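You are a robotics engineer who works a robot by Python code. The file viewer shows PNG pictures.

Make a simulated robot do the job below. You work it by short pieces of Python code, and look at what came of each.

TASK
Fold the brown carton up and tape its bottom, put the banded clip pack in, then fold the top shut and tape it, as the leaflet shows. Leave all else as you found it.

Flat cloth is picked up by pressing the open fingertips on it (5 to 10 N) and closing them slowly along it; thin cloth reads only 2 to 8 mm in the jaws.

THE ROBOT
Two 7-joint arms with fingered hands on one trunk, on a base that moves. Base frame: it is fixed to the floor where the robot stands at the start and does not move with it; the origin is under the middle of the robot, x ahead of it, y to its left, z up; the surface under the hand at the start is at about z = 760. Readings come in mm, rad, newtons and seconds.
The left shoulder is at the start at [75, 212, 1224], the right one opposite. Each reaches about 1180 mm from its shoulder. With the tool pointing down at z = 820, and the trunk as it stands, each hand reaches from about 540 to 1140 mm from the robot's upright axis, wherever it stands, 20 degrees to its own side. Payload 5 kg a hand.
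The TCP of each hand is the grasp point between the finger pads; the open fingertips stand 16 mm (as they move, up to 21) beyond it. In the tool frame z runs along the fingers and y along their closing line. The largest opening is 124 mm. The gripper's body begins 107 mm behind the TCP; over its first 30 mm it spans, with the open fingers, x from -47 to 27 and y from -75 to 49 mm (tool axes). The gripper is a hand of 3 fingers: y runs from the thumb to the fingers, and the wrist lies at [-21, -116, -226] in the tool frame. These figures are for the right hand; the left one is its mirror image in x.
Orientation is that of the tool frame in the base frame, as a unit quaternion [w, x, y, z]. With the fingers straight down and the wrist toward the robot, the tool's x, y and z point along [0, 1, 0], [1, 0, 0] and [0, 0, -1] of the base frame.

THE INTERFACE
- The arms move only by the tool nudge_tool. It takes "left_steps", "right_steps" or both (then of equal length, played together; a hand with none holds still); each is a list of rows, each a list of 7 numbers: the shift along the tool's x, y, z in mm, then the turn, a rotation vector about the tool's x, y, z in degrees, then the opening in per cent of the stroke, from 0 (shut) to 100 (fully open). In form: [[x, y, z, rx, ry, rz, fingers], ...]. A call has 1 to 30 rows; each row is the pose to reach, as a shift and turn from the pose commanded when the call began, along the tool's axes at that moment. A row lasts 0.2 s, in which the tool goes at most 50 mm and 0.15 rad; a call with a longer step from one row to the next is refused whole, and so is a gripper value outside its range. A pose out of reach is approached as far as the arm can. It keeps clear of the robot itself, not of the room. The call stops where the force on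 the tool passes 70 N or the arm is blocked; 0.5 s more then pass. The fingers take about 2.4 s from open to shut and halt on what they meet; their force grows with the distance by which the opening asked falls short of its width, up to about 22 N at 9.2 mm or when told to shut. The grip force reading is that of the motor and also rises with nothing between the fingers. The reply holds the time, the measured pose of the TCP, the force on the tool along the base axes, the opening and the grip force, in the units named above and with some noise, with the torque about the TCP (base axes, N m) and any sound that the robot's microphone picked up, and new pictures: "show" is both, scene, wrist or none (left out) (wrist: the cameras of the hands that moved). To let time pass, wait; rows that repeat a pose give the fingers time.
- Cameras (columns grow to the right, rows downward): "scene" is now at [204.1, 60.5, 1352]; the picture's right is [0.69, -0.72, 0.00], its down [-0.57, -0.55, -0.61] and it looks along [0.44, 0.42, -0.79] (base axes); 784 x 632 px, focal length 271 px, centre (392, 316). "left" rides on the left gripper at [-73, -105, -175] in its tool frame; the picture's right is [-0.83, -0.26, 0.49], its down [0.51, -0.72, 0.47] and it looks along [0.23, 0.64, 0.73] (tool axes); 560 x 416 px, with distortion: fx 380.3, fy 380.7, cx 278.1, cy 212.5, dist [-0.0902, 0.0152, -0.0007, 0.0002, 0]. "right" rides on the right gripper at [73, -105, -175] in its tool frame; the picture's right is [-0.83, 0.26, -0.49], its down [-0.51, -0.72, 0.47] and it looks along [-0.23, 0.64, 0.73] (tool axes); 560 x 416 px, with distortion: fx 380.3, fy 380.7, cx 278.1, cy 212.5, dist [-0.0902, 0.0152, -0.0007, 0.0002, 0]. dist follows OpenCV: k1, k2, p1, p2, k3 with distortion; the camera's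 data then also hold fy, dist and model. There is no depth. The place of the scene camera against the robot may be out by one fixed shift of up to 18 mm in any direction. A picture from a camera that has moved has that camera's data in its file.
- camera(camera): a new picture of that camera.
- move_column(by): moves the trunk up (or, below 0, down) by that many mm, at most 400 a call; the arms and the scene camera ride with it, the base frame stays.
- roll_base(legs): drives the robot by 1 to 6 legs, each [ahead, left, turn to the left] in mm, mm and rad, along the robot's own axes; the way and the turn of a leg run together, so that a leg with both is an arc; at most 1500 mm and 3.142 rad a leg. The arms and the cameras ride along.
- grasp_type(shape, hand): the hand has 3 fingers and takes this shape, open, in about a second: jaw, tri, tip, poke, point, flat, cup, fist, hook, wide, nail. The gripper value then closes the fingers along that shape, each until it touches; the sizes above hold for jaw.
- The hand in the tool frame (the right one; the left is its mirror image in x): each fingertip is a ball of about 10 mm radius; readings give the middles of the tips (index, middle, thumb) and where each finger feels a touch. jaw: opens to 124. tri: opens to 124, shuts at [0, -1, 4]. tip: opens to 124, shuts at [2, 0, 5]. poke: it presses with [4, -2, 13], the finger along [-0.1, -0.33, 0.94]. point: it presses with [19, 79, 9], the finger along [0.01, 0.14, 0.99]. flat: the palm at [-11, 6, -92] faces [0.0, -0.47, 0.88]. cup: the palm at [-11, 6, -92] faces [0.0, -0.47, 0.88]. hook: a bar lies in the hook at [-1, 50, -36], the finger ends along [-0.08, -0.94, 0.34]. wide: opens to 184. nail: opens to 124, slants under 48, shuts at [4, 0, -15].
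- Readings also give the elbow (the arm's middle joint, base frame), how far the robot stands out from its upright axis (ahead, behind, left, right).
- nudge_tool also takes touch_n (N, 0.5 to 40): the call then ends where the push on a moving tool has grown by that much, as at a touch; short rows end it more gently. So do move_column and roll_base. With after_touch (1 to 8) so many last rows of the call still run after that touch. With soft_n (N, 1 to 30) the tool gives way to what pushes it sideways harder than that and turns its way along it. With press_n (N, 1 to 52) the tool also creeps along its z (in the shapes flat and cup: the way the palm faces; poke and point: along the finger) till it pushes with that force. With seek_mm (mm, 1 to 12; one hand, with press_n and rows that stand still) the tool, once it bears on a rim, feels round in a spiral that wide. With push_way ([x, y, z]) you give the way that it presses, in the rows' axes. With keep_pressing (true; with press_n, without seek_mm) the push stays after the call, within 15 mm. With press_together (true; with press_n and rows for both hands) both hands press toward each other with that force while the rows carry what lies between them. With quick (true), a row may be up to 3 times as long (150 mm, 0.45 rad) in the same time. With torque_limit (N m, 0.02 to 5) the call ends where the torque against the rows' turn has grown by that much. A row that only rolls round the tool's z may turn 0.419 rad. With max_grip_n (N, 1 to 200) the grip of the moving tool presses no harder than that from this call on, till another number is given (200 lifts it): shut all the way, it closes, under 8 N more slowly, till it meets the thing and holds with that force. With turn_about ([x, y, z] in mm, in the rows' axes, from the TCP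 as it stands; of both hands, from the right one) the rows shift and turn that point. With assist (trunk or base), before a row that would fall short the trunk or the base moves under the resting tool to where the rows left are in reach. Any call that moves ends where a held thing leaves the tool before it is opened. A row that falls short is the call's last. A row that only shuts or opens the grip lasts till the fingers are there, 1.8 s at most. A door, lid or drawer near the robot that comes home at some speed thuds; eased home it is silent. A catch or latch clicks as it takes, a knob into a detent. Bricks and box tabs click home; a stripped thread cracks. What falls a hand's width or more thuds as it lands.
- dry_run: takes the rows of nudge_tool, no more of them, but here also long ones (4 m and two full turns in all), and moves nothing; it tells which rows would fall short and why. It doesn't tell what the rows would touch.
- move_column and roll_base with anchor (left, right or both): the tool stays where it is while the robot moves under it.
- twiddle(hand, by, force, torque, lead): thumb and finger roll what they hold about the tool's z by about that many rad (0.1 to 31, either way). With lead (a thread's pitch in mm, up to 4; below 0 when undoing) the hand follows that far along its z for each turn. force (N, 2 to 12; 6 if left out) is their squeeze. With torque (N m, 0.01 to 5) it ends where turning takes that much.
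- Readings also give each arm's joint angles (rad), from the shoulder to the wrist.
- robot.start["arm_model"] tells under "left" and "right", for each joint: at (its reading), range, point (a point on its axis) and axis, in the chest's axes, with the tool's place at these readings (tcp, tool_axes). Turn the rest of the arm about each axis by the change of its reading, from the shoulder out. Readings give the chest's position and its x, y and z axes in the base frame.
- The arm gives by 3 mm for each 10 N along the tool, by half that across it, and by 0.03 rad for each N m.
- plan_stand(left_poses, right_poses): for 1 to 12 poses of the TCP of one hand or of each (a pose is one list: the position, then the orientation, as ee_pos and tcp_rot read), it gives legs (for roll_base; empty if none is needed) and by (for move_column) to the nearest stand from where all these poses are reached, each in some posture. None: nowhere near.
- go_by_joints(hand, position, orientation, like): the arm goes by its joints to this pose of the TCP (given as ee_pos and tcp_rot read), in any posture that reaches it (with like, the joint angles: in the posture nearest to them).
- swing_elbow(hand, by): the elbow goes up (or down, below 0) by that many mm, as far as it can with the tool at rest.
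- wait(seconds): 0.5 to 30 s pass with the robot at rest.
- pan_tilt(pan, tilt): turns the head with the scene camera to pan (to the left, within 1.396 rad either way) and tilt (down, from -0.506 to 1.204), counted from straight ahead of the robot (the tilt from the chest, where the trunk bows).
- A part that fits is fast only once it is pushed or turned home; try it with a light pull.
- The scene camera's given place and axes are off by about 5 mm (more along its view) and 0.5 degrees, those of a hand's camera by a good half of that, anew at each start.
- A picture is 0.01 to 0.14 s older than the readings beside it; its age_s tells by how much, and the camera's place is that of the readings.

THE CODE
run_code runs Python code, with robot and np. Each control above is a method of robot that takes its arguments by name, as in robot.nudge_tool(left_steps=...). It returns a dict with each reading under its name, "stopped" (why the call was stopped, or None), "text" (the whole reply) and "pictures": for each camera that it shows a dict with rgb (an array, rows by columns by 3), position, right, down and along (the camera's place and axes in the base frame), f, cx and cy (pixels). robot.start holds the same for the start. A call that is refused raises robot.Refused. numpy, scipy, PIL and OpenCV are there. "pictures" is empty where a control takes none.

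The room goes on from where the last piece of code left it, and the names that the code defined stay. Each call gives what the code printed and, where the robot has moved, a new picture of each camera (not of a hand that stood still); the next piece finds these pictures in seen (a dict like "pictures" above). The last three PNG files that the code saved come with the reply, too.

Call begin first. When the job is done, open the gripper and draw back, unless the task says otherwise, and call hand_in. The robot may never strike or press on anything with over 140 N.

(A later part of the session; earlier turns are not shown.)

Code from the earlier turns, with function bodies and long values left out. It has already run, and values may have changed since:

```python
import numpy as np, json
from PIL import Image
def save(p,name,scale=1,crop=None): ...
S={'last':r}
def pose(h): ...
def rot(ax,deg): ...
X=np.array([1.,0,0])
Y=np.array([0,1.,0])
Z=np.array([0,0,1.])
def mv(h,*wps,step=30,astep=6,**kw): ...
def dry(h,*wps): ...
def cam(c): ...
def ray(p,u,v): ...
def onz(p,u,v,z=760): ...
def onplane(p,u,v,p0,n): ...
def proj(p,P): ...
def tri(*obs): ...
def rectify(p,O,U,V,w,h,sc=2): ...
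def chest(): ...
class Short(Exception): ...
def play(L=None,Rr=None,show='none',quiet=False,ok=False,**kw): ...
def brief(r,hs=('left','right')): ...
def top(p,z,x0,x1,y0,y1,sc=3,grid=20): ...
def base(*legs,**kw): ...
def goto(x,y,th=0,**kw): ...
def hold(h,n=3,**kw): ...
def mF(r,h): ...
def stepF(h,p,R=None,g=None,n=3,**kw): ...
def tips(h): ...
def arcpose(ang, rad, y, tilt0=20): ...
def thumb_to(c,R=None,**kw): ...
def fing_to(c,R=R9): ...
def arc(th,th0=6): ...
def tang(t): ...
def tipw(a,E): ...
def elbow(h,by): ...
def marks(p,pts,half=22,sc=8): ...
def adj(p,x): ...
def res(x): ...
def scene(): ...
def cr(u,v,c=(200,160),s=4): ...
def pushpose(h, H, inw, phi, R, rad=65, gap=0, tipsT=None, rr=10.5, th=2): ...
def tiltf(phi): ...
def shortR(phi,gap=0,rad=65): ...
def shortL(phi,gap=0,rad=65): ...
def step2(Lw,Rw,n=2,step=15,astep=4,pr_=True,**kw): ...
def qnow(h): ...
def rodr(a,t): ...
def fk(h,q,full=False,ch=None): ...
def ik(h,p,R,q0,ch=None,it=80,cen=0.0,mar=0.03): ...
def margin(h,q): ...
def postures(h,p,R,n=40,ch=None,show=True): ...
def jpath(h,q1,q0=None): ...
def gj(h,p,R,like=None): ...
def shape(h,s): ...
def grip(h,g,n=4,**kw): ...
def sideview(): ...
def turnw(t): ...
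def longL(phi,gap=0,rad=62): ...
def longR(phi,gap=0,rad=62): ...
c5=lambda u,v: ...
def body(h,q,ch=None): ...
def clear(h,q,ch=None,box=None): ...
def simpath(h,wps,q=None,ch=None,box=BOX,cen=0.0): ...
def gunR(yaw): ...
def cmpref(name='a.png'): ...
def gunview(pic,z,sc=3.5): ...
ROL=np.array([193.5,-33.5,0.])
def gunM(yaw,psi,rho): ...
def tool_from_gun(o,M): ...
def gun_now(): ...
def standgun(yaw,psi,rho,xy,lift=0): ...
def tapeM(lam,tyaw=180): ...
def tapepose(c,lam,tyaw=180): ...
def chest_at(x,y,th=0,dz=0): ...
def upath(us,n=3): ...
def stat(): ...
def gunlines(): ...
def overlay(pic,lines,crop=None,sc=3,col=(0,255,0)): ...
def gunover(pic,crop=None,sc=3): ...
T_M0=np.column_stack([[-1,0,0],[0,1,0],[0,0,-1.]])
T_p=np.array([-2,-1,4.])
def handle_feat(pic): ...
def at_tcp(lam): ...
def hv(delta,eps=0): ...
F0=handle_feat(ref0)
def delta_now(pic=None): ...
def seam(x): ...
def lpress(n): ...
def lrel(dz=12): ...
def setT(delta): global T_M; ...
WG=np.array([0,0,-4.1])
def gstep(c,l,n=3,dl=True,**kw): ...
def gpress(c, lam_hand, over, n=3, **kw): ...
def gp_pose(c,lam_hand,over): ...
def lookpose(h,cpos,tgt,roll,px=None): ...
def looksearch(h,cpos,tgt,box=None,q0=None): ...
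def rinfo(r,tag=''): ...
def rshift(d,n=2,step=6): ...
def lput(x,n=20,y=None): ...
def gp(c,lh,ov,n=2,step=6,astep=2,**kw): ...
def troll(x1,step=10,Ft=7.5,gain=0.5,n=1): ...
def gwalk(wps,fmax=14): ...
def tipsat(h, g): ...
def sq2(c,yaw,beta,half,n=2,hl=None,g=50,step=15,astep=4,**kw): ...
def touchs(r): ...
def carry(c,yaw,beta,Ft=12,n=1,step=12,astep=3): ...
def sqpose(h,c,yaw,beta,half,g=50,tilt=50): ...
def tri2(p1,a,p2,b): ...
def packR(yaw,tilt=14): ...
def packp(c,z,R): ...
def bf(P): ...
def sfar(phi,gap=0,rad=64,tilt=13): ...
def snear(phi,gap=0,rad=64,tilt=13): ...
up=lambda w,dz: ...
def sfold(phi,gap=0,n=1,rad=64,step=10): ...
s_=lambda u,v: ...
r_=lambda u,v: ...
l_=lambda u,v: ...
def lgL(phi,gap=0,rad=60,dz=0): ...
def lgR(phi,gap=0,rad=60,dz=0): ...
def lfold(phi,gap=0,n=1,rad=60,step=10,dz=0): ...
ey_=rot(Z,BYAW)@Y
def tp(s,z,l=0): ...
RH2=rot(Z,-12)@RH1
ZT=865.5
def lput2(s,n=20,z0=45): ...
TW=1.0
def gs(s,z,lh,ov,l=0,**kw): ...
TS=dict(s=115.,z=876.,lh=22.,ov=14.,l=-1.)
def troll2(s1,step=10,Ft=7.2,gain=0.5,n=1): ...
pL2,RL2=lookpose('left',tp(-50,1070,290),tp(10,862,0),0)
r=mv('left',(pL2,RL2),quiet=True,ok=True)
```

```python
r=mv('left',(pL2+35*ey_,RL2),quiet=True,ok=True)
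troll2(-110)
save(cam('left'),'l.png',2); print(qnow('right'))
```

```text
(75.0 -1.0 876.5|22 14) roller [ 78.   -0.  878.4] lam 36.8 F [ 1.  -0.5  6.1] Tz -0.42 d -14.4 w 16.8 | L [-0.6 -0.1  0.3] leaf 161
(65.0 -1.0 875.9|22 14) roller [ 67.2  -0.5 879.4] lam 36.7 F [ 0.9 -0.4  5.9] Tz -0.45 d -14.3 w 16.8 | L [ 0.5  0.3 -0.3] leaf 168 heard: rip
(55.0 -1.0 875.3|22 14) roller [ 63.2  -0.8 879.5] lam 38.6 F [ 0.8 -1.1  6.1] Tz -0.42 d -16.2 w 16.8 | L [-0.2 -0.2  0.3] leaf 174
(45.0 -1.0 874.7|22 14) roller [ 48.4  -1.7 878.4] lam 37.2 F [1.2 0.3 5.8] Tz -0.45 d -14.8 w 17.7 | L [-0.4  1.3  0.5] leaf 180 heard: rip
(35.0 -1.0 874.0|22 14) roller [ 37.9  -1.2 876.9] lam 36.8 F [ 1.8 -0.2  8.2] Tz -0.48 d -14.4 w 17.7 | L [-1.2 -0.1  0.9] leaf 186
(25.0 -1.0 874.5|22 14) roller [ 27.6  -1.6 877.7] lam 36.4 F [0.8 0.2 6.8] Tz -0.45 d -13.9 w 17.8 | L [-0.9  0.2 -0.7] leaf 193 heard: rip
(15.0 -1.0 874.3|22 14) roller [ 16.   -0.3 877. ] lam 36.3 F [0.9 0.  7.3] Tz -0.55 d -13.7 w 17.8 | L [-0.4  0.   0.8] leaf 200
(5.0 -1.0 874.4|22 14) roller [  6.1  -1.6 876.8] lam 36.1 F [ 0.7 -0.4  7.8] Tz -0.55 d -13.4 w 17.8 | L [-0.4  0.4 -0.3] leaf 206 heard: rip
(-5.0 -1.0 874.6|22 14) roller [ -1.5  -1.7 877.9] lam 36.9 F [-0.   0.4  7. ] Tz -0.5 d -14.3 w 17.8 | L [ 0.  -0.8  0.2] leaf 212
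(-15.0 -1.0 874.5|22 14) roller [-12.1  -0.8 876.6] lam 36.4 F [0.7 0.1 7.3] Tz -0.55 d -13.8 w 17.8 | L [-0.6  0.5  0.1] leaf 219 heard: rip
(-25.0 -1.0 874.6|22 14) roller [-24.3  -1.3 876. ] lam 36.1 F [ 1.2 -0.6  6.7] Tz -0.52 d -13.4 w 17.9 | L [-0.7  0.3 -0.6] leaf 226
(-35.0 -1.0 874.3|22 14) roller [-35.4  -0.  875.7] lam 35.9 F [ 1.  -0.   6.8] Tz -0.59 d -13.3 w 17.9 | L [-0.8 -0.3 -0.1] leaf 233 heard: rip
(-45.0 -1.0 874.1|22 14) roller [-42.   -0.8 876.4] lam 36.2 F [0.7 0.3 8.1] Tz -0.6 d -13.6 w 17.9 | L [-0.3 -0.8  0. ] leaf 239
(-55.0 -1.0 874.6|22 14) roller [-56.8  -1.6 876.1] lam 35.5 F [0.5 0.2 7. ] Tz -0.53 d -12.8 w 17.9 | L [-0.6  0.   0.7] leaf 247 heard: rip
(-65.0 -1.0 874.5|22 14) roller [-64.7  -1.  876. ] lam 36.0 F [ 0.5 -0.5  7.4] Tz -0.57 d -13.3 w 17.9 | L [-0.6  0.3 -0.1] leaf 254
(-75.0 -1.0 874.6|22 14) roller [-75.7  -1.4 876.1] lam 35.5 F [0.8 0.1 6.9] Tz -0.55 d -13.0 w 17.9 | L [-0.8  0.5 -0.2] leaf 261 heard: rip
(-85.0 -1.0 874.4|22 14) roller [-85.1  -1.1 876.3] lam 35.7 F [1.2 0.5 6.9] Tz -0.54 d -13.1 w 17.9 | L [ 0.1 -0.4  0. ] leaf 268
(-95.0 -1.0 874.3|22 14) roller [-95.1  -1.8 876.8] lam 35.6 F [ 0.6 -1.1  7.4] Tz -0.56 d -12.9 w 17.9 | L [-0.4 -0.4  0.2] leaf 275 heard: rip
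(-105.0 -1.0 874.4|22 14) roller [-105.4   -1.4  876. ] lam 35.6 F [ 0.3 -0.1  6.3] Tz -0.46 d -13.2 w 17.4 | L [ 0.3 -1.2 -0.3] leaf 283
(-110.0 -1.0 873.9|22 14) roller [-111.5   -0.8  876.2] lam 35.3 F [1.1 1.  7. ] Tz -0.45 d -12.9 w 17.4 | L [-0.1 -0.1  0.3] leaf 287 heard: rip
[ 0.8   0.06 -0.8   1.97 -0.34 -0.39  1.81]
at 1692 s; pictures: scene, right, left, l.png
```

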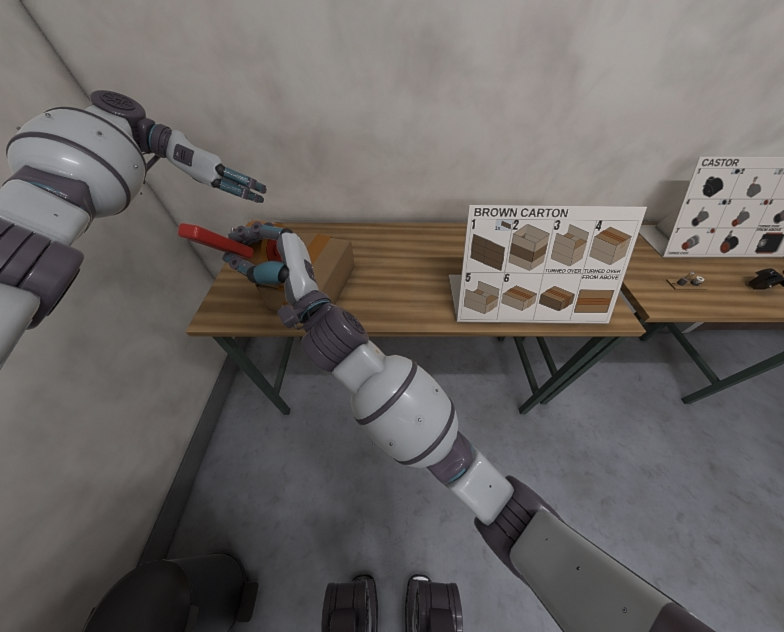

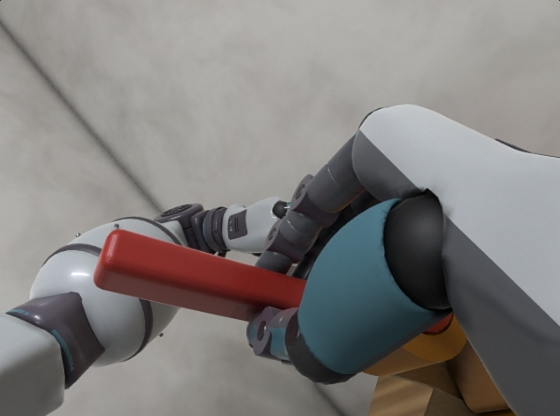

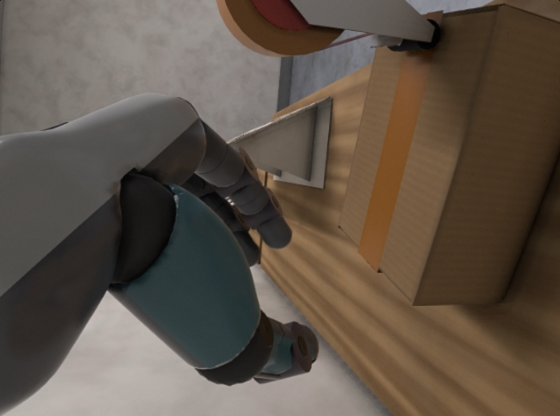

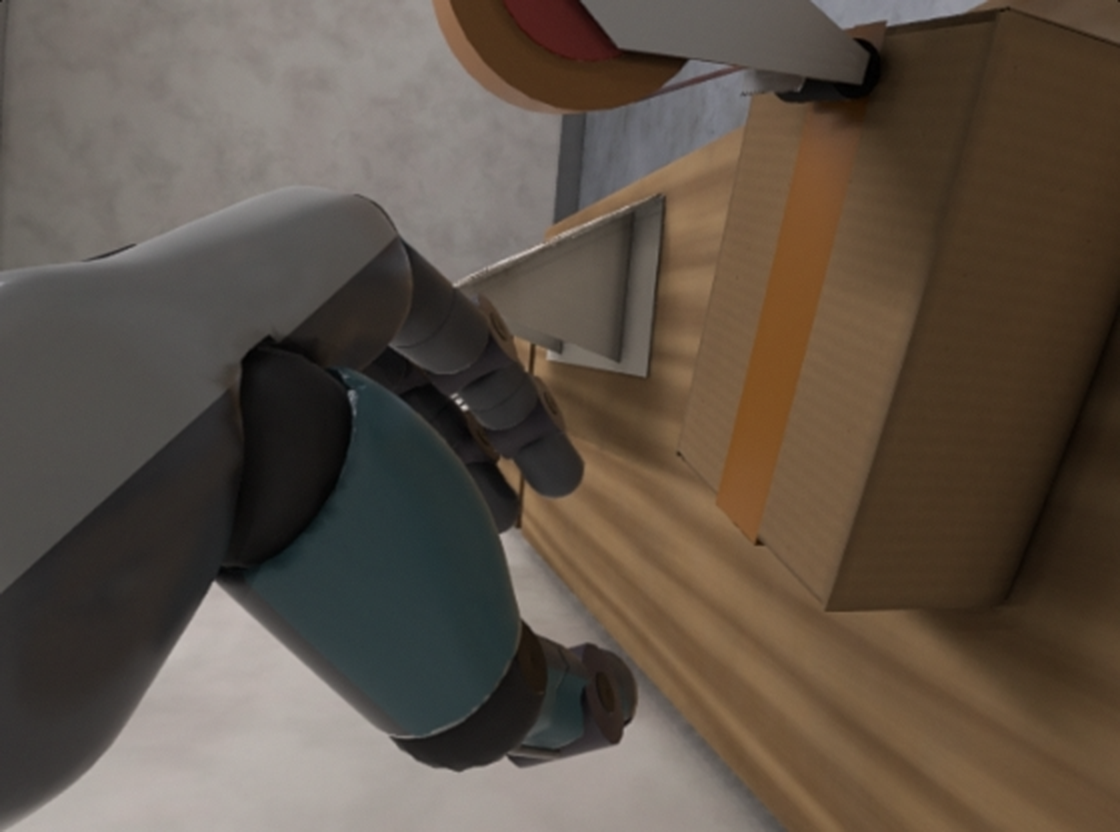

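```python
dry('right',gp_pose(tp(-110,875.5,-1),80,-4),gp_pose(tp(-150,874,-1),90,-6),gp_pose(tp(-135,857,-1),103,-6),gp_pose(tp(-135,818,-1),103,-6),gp_pose(tp(-230,830,-1),60,-6))
gs(-110,875,30,8,l=-1,n=1); gs(-110,875.5,46,4,l=-1,n=1); gs(-110,875.5,62,0,l=-1,n=1); gs(-110,875.5,80,-4,l=-1,n=1); print(qnow('right'))
r=mv('left',(tp(40,980,110),RH2,40),(tp(50,940,1),RH2,40),quiet=True,ok=True); print([x for x in r['text'].split('\n') if 'heard' in x])
r=mv('left',(tp(50,ZT+28,1),RH2,40),step=12,quiet=True,ok=True); r=mv('left',(tp(50,ZT+17,1),RH2,40),step=4,quiet=True,ok=True); print(mF(r,'left')); r=lpress(20)
print(qnow('left'),[bf(t) for t in tips('left')])
```

```text
every row is in reach
right fingertips at the last pose, as now bent (base frame): [[191.0, 311.0, 992.0], [215.0, 306.0, 986.0], [182.0, 314.0, 957.0]]
(-110.0 -1.0 875.0|30 8) roller [-110.9   -0.   876. ] lam 37.6 F [ 0.3 -0.2  4.1] Tz -0.26 d -7.3 w 17.4 | L [-0.1 -0.4 -0.4] leaf 282
(-110.0 -1.0 875.5|46 4) roller [-111.    -1.7  876.4] lam 49.6 F [0.5 0.5 2.3] Tz 0.0 d -3.8 w 17.2 | L [0.9 0.7 0.5] leaf 293
(-110.0 -1.0 875.5|62 0) roller [-108.2   -0.5  881.7] lam 63.5 F [0.2 0.5 1.8] Tz 0.14 d -1.7 w 16.5 | L [-0.7  0.5  0.4] leaf 299
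(-110.0 -1.0 875.5|80 -4) roller [-112.    -1.4  876.2] lam 75.4 F [-0.4  0.2  0.7] Tz 0.32 d 4.4 w 16.6 | L [ 0.8  0.1 -0.4] leaf 284
[ 0.6  -0.01 -0.69  1.73 -0.67  0.58  1.18]
[]
[-0.1 -0.6  7.3]
press [596.3, 208.1, 883.4] [-1.47  1.02 15.14] ['left_touch: [[-13.3, 34.9, 15.3], -, -]']
[ 1.55  0.8  -1.07  1.38  1.69 -0.96 -1.34] [array([ 53.8, -33.7, 877.7]), array([ 75.5, -27. , 886.7]), array([ 41.6,  34.4, 877.9])]
at 1708 s; pictures: scene, right, left
```

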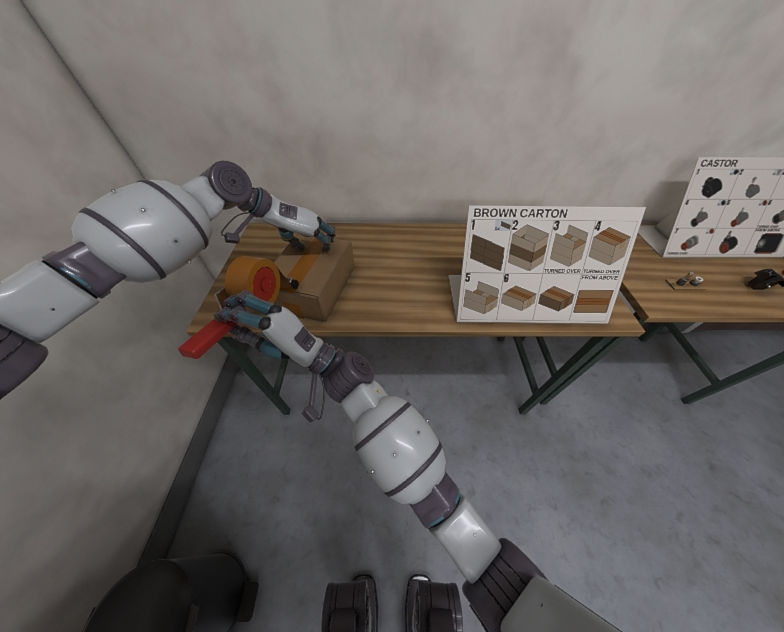

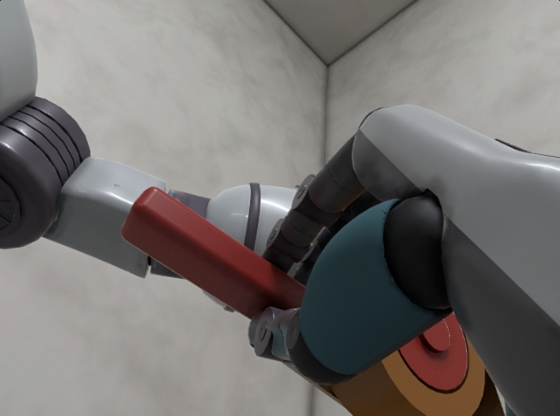

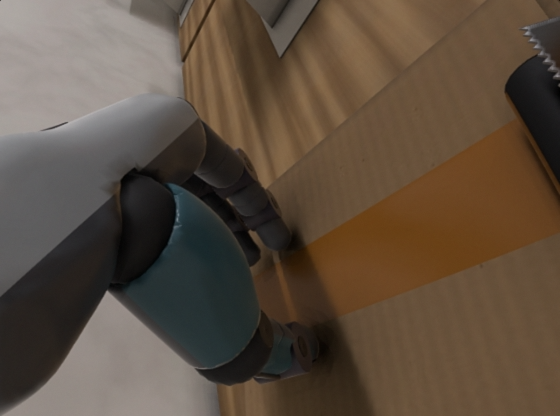

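```python
gs(-128,881,84,-5,l=-1,n=0); gs(-150,876,90,-6,l=-1,n=0); gs(-150,857,103,-6,l=-1,n=1); gs(-143,857,103,-6,l=-1,n=2)
ps=scene(); setT(S['d']); Image.fromarray(np.array(gunover(ps,(220,240,360,370),6))).save('o.png'); setT(0); save(ps,'s.png',6,(220,240,360,370))
```

```text
(-128.0 -1.0 881.0|84 -5) roller [-128.    -0.1  883.4] lam 79.1 F [-0.7  0.7  0.1] Tz 0.36 d 4.9 w 15.5 | L [-0.2  4.2 20.1] leaf 295
(-150.0 -1.0 876.0|90 -6) roller [-146.7    0.1  893.5] lam 88.7 F [ 0.3  0.3 -0.7] Tz 0.34 d 1.3 w 15.7 | L [ 1.   5.  19.4] leaf 304
(-150.0 -1.0 857.0|103 -6) roller [-151.6    0.9  844.9] lam 93.0 F [-0.1  0.2  0.8] Tz 0.38 d 10.1 w 15.7 | L [ 0.2  5.4 19.4] leaf 286
(-143.0 -1.0 857.0|103 -6) roller [-144.6   -0.2  838.6] lam 90.9 F [0.3 0.3 0. ] Tz 0.31 d 12.2 w 15.7 | L [ 0.2  4.3 19.2] leaf 280
at 1715 s; pictures: scene, right, o.png, s.png
```

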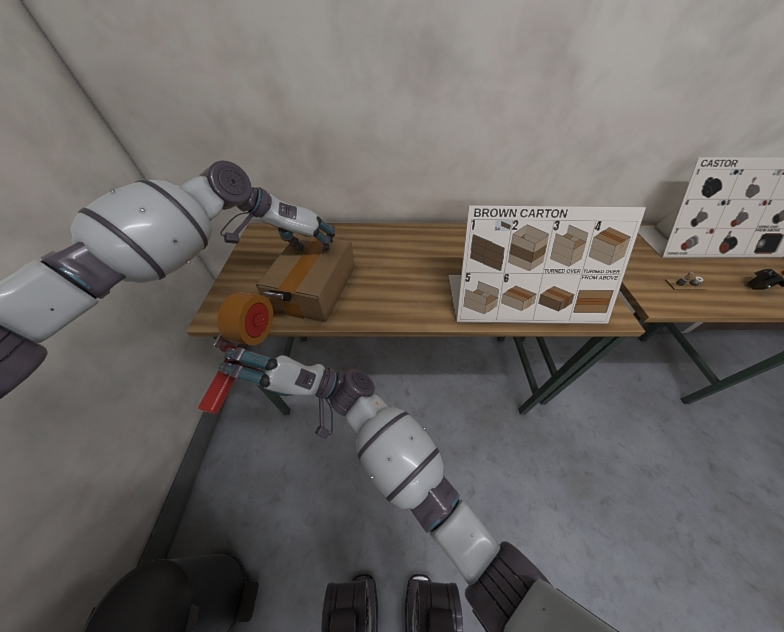

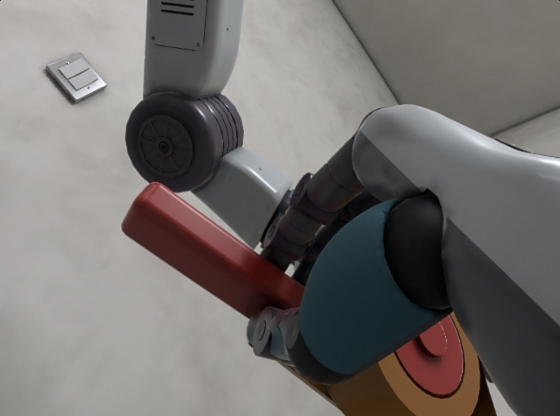

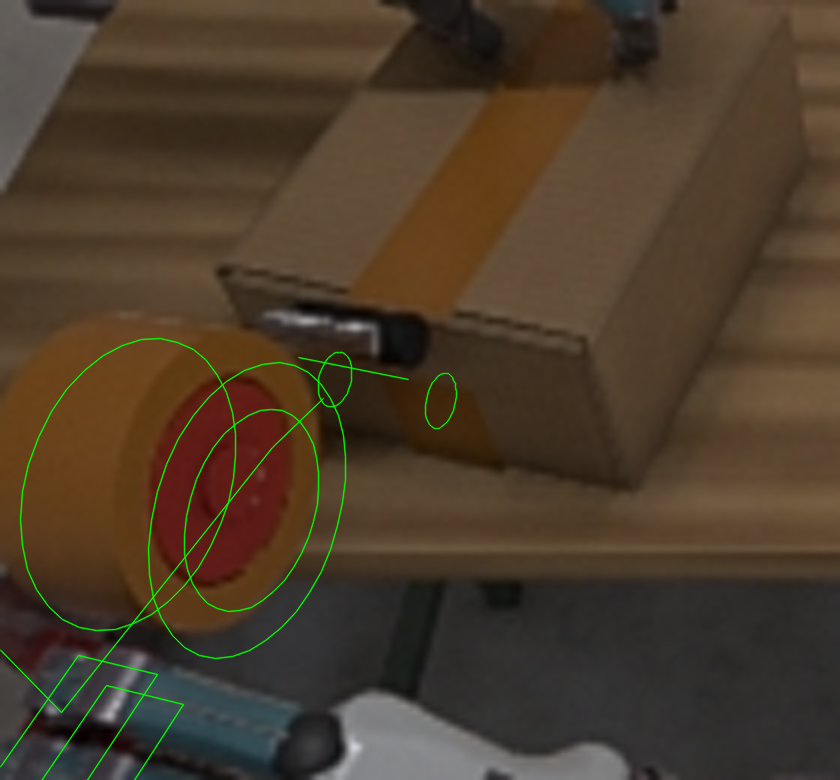

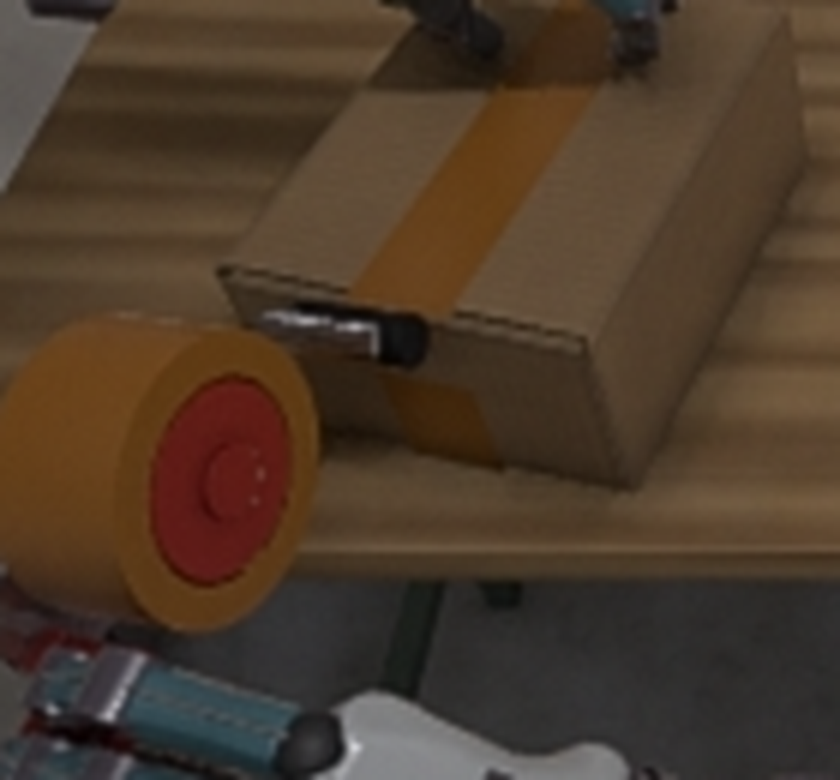

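```python
from scipy.optimize import least_squares
def fitgun(ps,obs,da0=-3):
    p,R=pose('right')
    def f(x):
        M=R@rot(Y,x[1])@rot(Z,x[0])@rot(X,TW)@T_M0; o=p+R@T_p+M@[x[2],0,0]
        return np.concatenate([np.ravel(proj(ps,o+M@np.array(P)))-np.array(uv) for P,uv in obs]+[[0.15*(x[2]-da0)]])
    s=least_squares(f,[3,0,0]); x=s.x; M=R@rot(Y,x[1])@rot(Z,x[0])@rot(X,TW)@T_M0; rc=p+R@T_p+M@(ROL+[x[2],0,0])
    print('delta,eps,da',x.round(1),'res',s.fun.round(1),'roller',bf(rc)); return x
c6=lambda u,v:(220+u/6-.5,240+v/6-.5)
x=fitgun(ps,[((193.5,-33.5,25),c6(408,341)),((89,27,24),c6(222,479))])
print('tape corners at edge',bf(onz(ps,*c6(352,293),ZT)),bf(onz(ps,*c6(452,313),ZT)))
print(handle_feat(cam('right')),F0)
```

```text
delta,eps,da [4.3 3.6 4.1] res [-0.6 -0.3  1.   0.9  1.1] roller [-138.7   11.9  866.1]
tape corners at edge [-117.7   22.3  865.5] [-117.4  -24.6  865.5]
[242.46 309.76 183.03 265.59 217.28] [259.3  309.76 192.18 246.81 200.52]
at 1715 s; pictures: none, as the robot has not moved
```

```python
EPS=3.6; setT(0)
r=gs(-146,850,103,-6,l=-1,step=3)
ps=scene()
save(ps,'a.png',2)
```

```text
(-146.0 -1.0 850.0|103 -6) roller [-150.2   -0.2  828.2] lam 89.9 F [0.1 0.  0. ] Tz 0.35 d 12.9 w 15.6 | L [ 0.6  4.  19.5] leaf 294
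at 1717 s; pictures: scene, right, a.png
```

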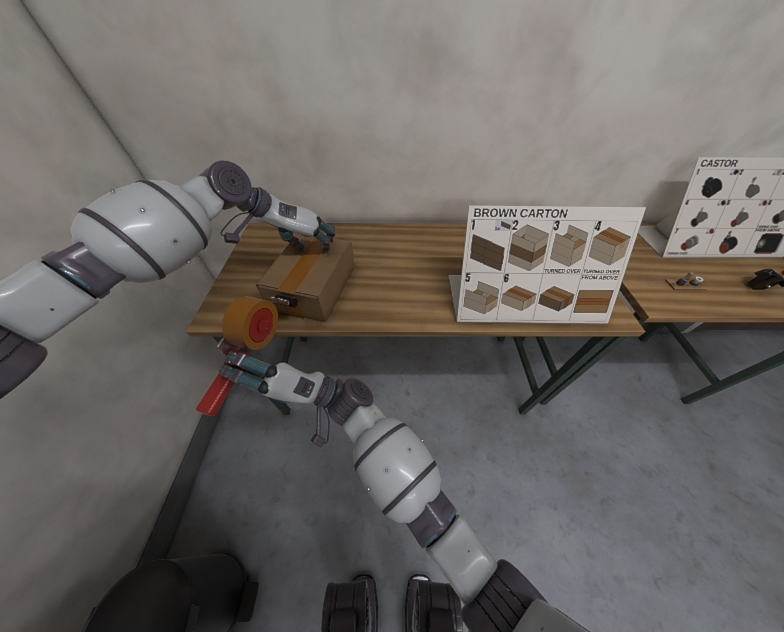

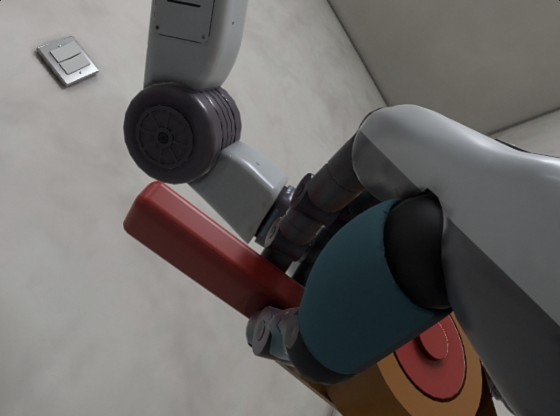

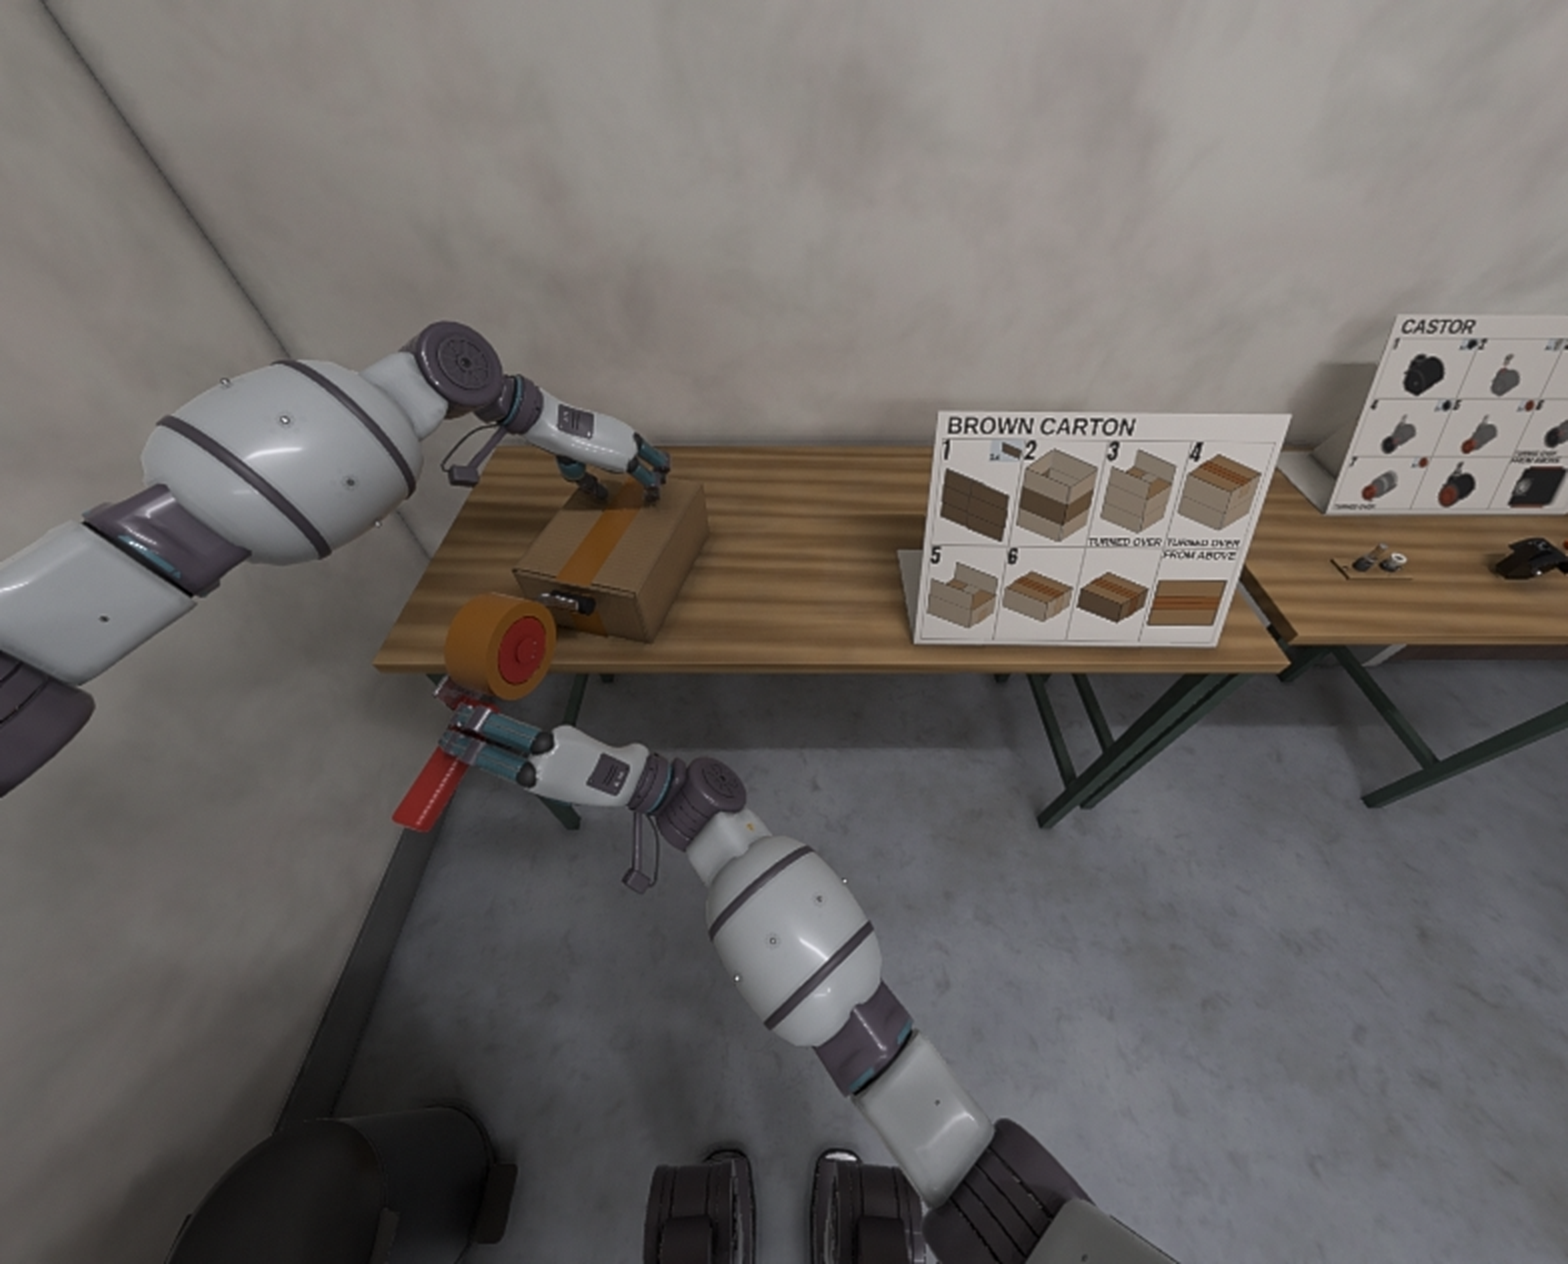

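```python
setT(4.3)
im=gunover(ps,(190,240,360,430),7); Image.fromarray(im).save('a.png')
setT(0)
save(ps,'b.png',12,(245,265,335,335))
for P in [tp(-122,865.5,-25),tp(-122,865.5,23),tp(-122,865.5,-1),tp(-122,815,-1),tp(-141,859,-1)]: print(proj(ps,P))
```

```text
[[294.13 292.95]]
[[277.06 289.44]]
[[285.54 291.19]]
[[291.26 304.15]]
[[282.65 298.26]]
at 1717 s; pictures: a.png, b.png
```

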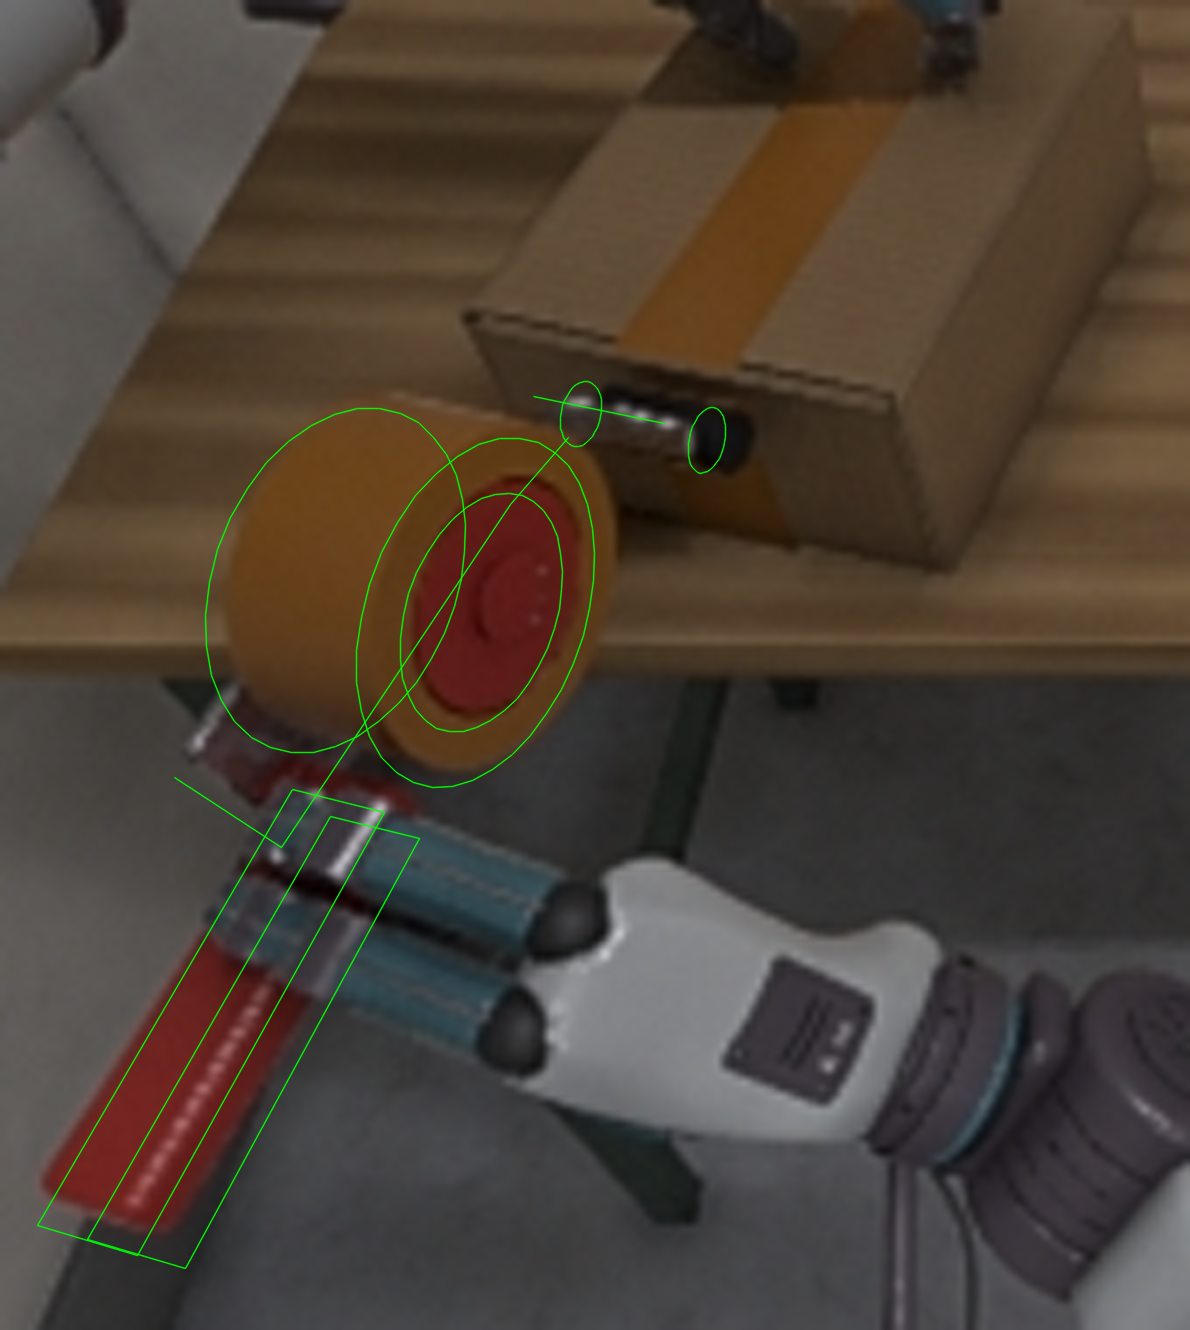

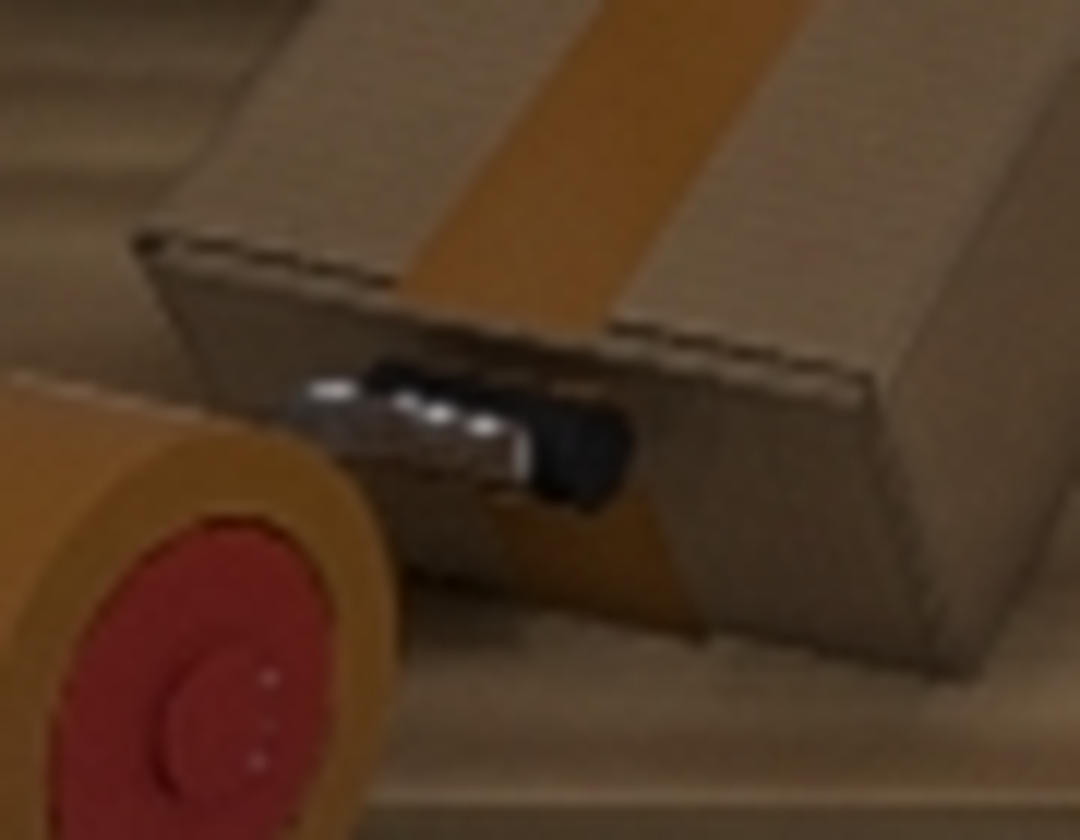

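```python
x=fitgun(ps,[((193.5,-33.5,25),(292.8,302.4)),((89,27,24),(262.6,324.8))])
x=fitgun(ps,[((193.5,-33.5,25),(292.8,302.4)),((89,27,24),(261.0,324.8))])
print(ROL)
for P in [tp(-122,865.5,-25),tp(-122,865.5,23),tp(-122,865.5,80),tp(-122,865.5,-80),tp(-122,760,-80),tp(-122,760,-25)]: print((proj(ps,P)[0]-[245,265]+0.5)*12)
```

```text
delta,eps,da [6.6 3.1 6.8] res [ 0.3  0.2 -0.8  0.1  1.5] roller [-140.9   -2.3  850.1]
delta,eps,da [5.7 3.  5.2] res [-0.2 -0.1  0.1  0.5  1.2] roller [-142.4   -2.5  853. ]
[193.5 -33.5   0. ]
[595.51 341.38]
[390.67 299.33]
[153.02 250.54]
[835.74 390.7 ]
[935.77 694.93]
[720.27 647.55]
at 1717 s; pictures: none, as the robot has not moved
```

```python
TS.update(s=-144,z=855,lh=103,ov=-6,l=0)
gs(TS['s'],TS['z'],103,-6,l=0,step=3)
for i in range(12):
    TS['s']+=1.5
    r=gs(TS['s'],TS['z'],103,-6,l=0,step=3)
    if S['F'][0]<-5.2 or any('rip' in e or 'snap' in e for e in S['ex']): break
ps=scene(); save(ps,'b.png',12,(245,265,335,335))
```

```text
(-144.0 0.0 855.0|103 -6) roller [-148.2    0.6  831.1] lam 89.5 F [-0.1 -0.1  0.2] Tz 0.31 d 13.2 w 15.5 | L [ 0.4  3.9 19.4] leaf 294
(-142.5 0.0 855.0|103 -6) roller [-146.8    1.6  832. ] lam 89.7 F [0.6 0.2 0.3] Tz 0.34 d 13.2 w 15.1 | L [-0.   4.1 18.9] leaf 292
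(-141.0 0.0 855.0|103 -6) roller [-144.7    0.7  833. ] lam 89.6 F [ 0.5 -0.  -0.1] Tz 0.34 d 13.2 w 15.1 | L [ 0.6  4.3 19.4] leaf 290
(-139.5 0.0 855.0|103 -6) roller [-144.2    0.4  832.2] lam 89.7 F [-1.  -0.3 -0.1] Tz 0.33 d 13.2 w 15.1 | L [ 0.8  4.  18.7] leaf 290
(-138.0 0.0 855.0|103 -6) roller [-143.7    2.   832.7] lam 89.6 F [-4.2 -0.2  0.3] Tz 0.39 d 13.2 w 15.1 | L [ 1.3  3.9 18.7] leaf 289 heard: rip
at 1721 s; pictures: scene, right, b.png
```

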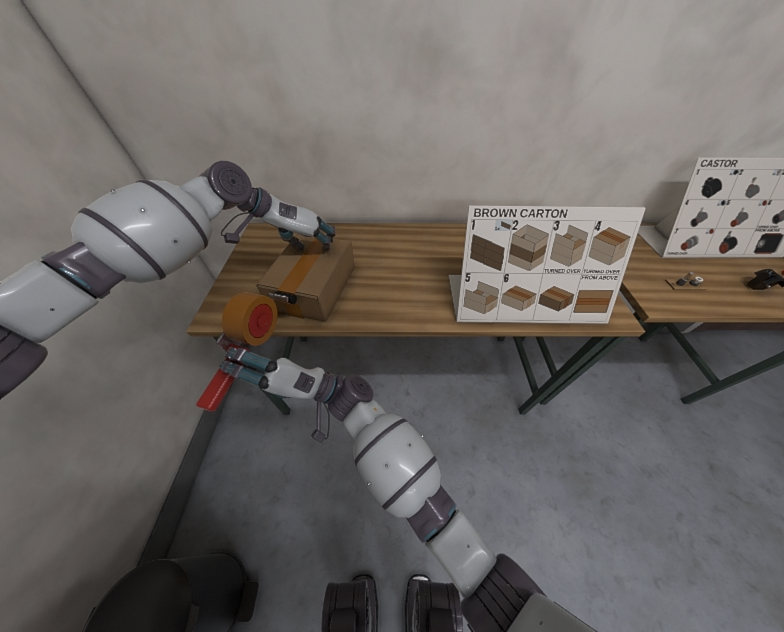

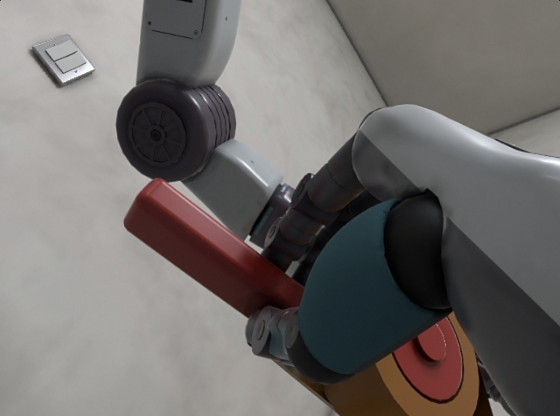

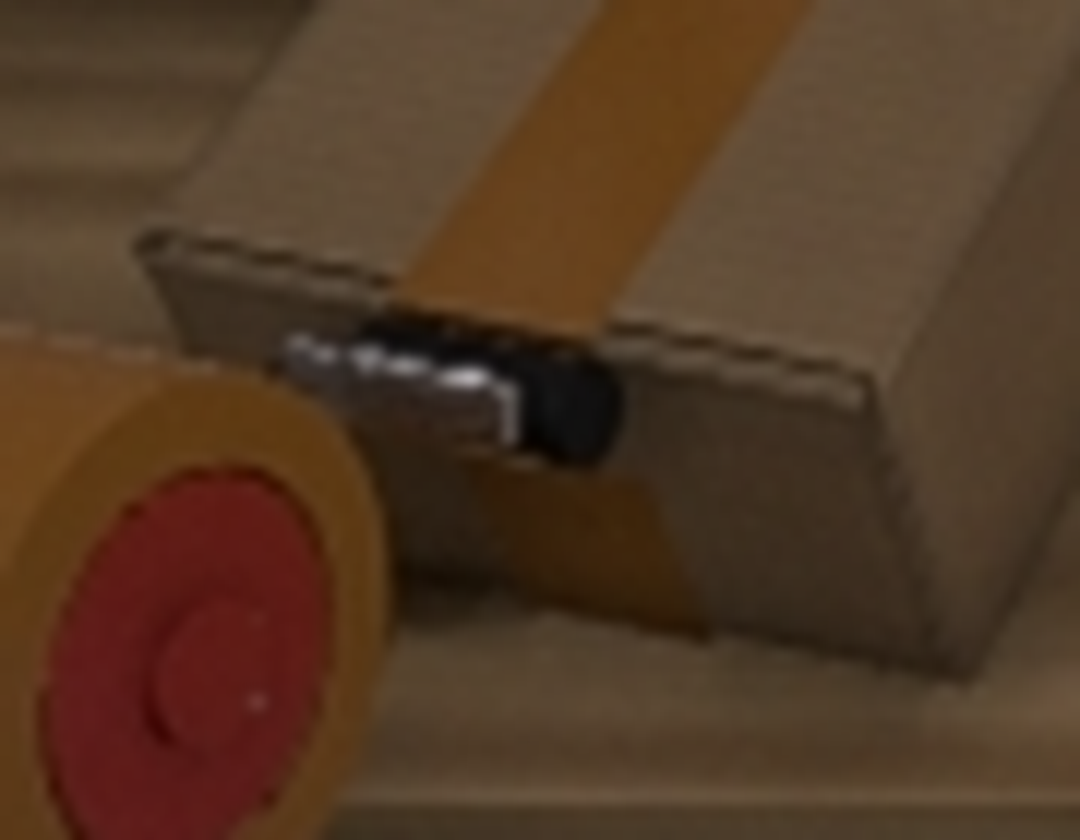

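```python
TS['s']+=0.8
r=gs(TS['s'],TS['z'],103,-6,l=0,step=3)
rips=1
for i in range(9):
    TS['s']+=float(np.clip(0.35*(6.2+S['F'][0]),-1.2,1.2)); TS['z']-=4.5
    r=gs(TS['s'],TS['z'],103,-6,l=0,step=3)
    rips+=sum(e.count('rip') for e in S['ex'] if 'heard' in e)
    if rips>=3 or any('snap' in e for e in S['ex']) or S['F'][0]<-11 or abs(S['F'][2])>4: break
print(rips)
ps=scene(); save(ps,'b.png',12,(245,265,335,335))
```

```text
(-137.2 0.0 855.0|103 -6) roller [-143.5    1.1  831. ] lam 89.2 F [-6.  -0.4  0.4] Tz 0.28 d 13.7 w 15.0 | L [ 1.5  4.8 18.9] leaf 290
(-137.1 0.0 850.5|103 -6) roller [-144.3    1.3  821. ] lam 87.5 F [-5.4  0.2  0.6] Tz 0.35 d 15.4 w 15.0 | L [ 1.3  4.2 20. ] leaf 290
(-136.8 0.0 846.0|103 -6) roller [-144.     1.4  816.6] lam 87.2 F [-5.8 -0.2  0.5] Tz 0.34 d 15.8 w 15.3 | L [ 2.   4.3 20.1] leaf 289 heard: rip
(-136.7 0.0 841.5|103 -6) roller [-142.9    1.2  817.3] lam 88.8 F [-7.   0.2  0.7] Tz 0.28 d 14.2 w 15.3 | L [ 2.   4.  19.3] leaf 289
(-137.0 0.0 837.0|103 -6) roller [-143.     2.2  816.5] lam 90.1 F [-6.2  0.   1.2] Tz 0.3 d 12.9 w 15.3 | L [ 2.   3.6 19.2] leaf 289
(-137.0 0.0 832.5|103 -6) roller [-142.     0.6  814.8] lam 91.2 F [-5.6 -0.5  0.7] Tz 0.24 d 11.8 w 15.3 | L [ 1.8  3.5 19.2] leaf 290
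(-136.8 0.0 828.0|103 -6) roller [-142.9    2.1  816.7] lam 92.9 F [-7.7 -0.1  0.7] Tz 0.23 d 10.3 w 15.7 | L [ 1.8  4.2 19.8] leaf 290
(-137.3 0.0 823.5|103 -6) roller [-142.5    2.1  818.5] lam 94.6 F [-8.2 -0.1  0.9] Tz 0.18 d 8.6 w 15.8 | L [ 2.7  3.3 19. ] leaf 291
(-138.0 0.0 819.0|103 -6) roller [-141.8    0.1  817.2] lam 95.5 F [-6.2 -0.   0.5] Tz 0.2 d 7.6 w 15.8 | L [ 2.1  3.6 19.5] leaf 292
(-138.0 0.0 814.5|103 -6) roller [-141.9    1.4  820.4] lam 97.9 F [-5.9  0.3  0.4] Tz 0.17 d 5.3 w 15.5 | L [ 1.9  3.5 19. ] leaf 293
2
at 1731 s; pictures: scene, right, b.png
```

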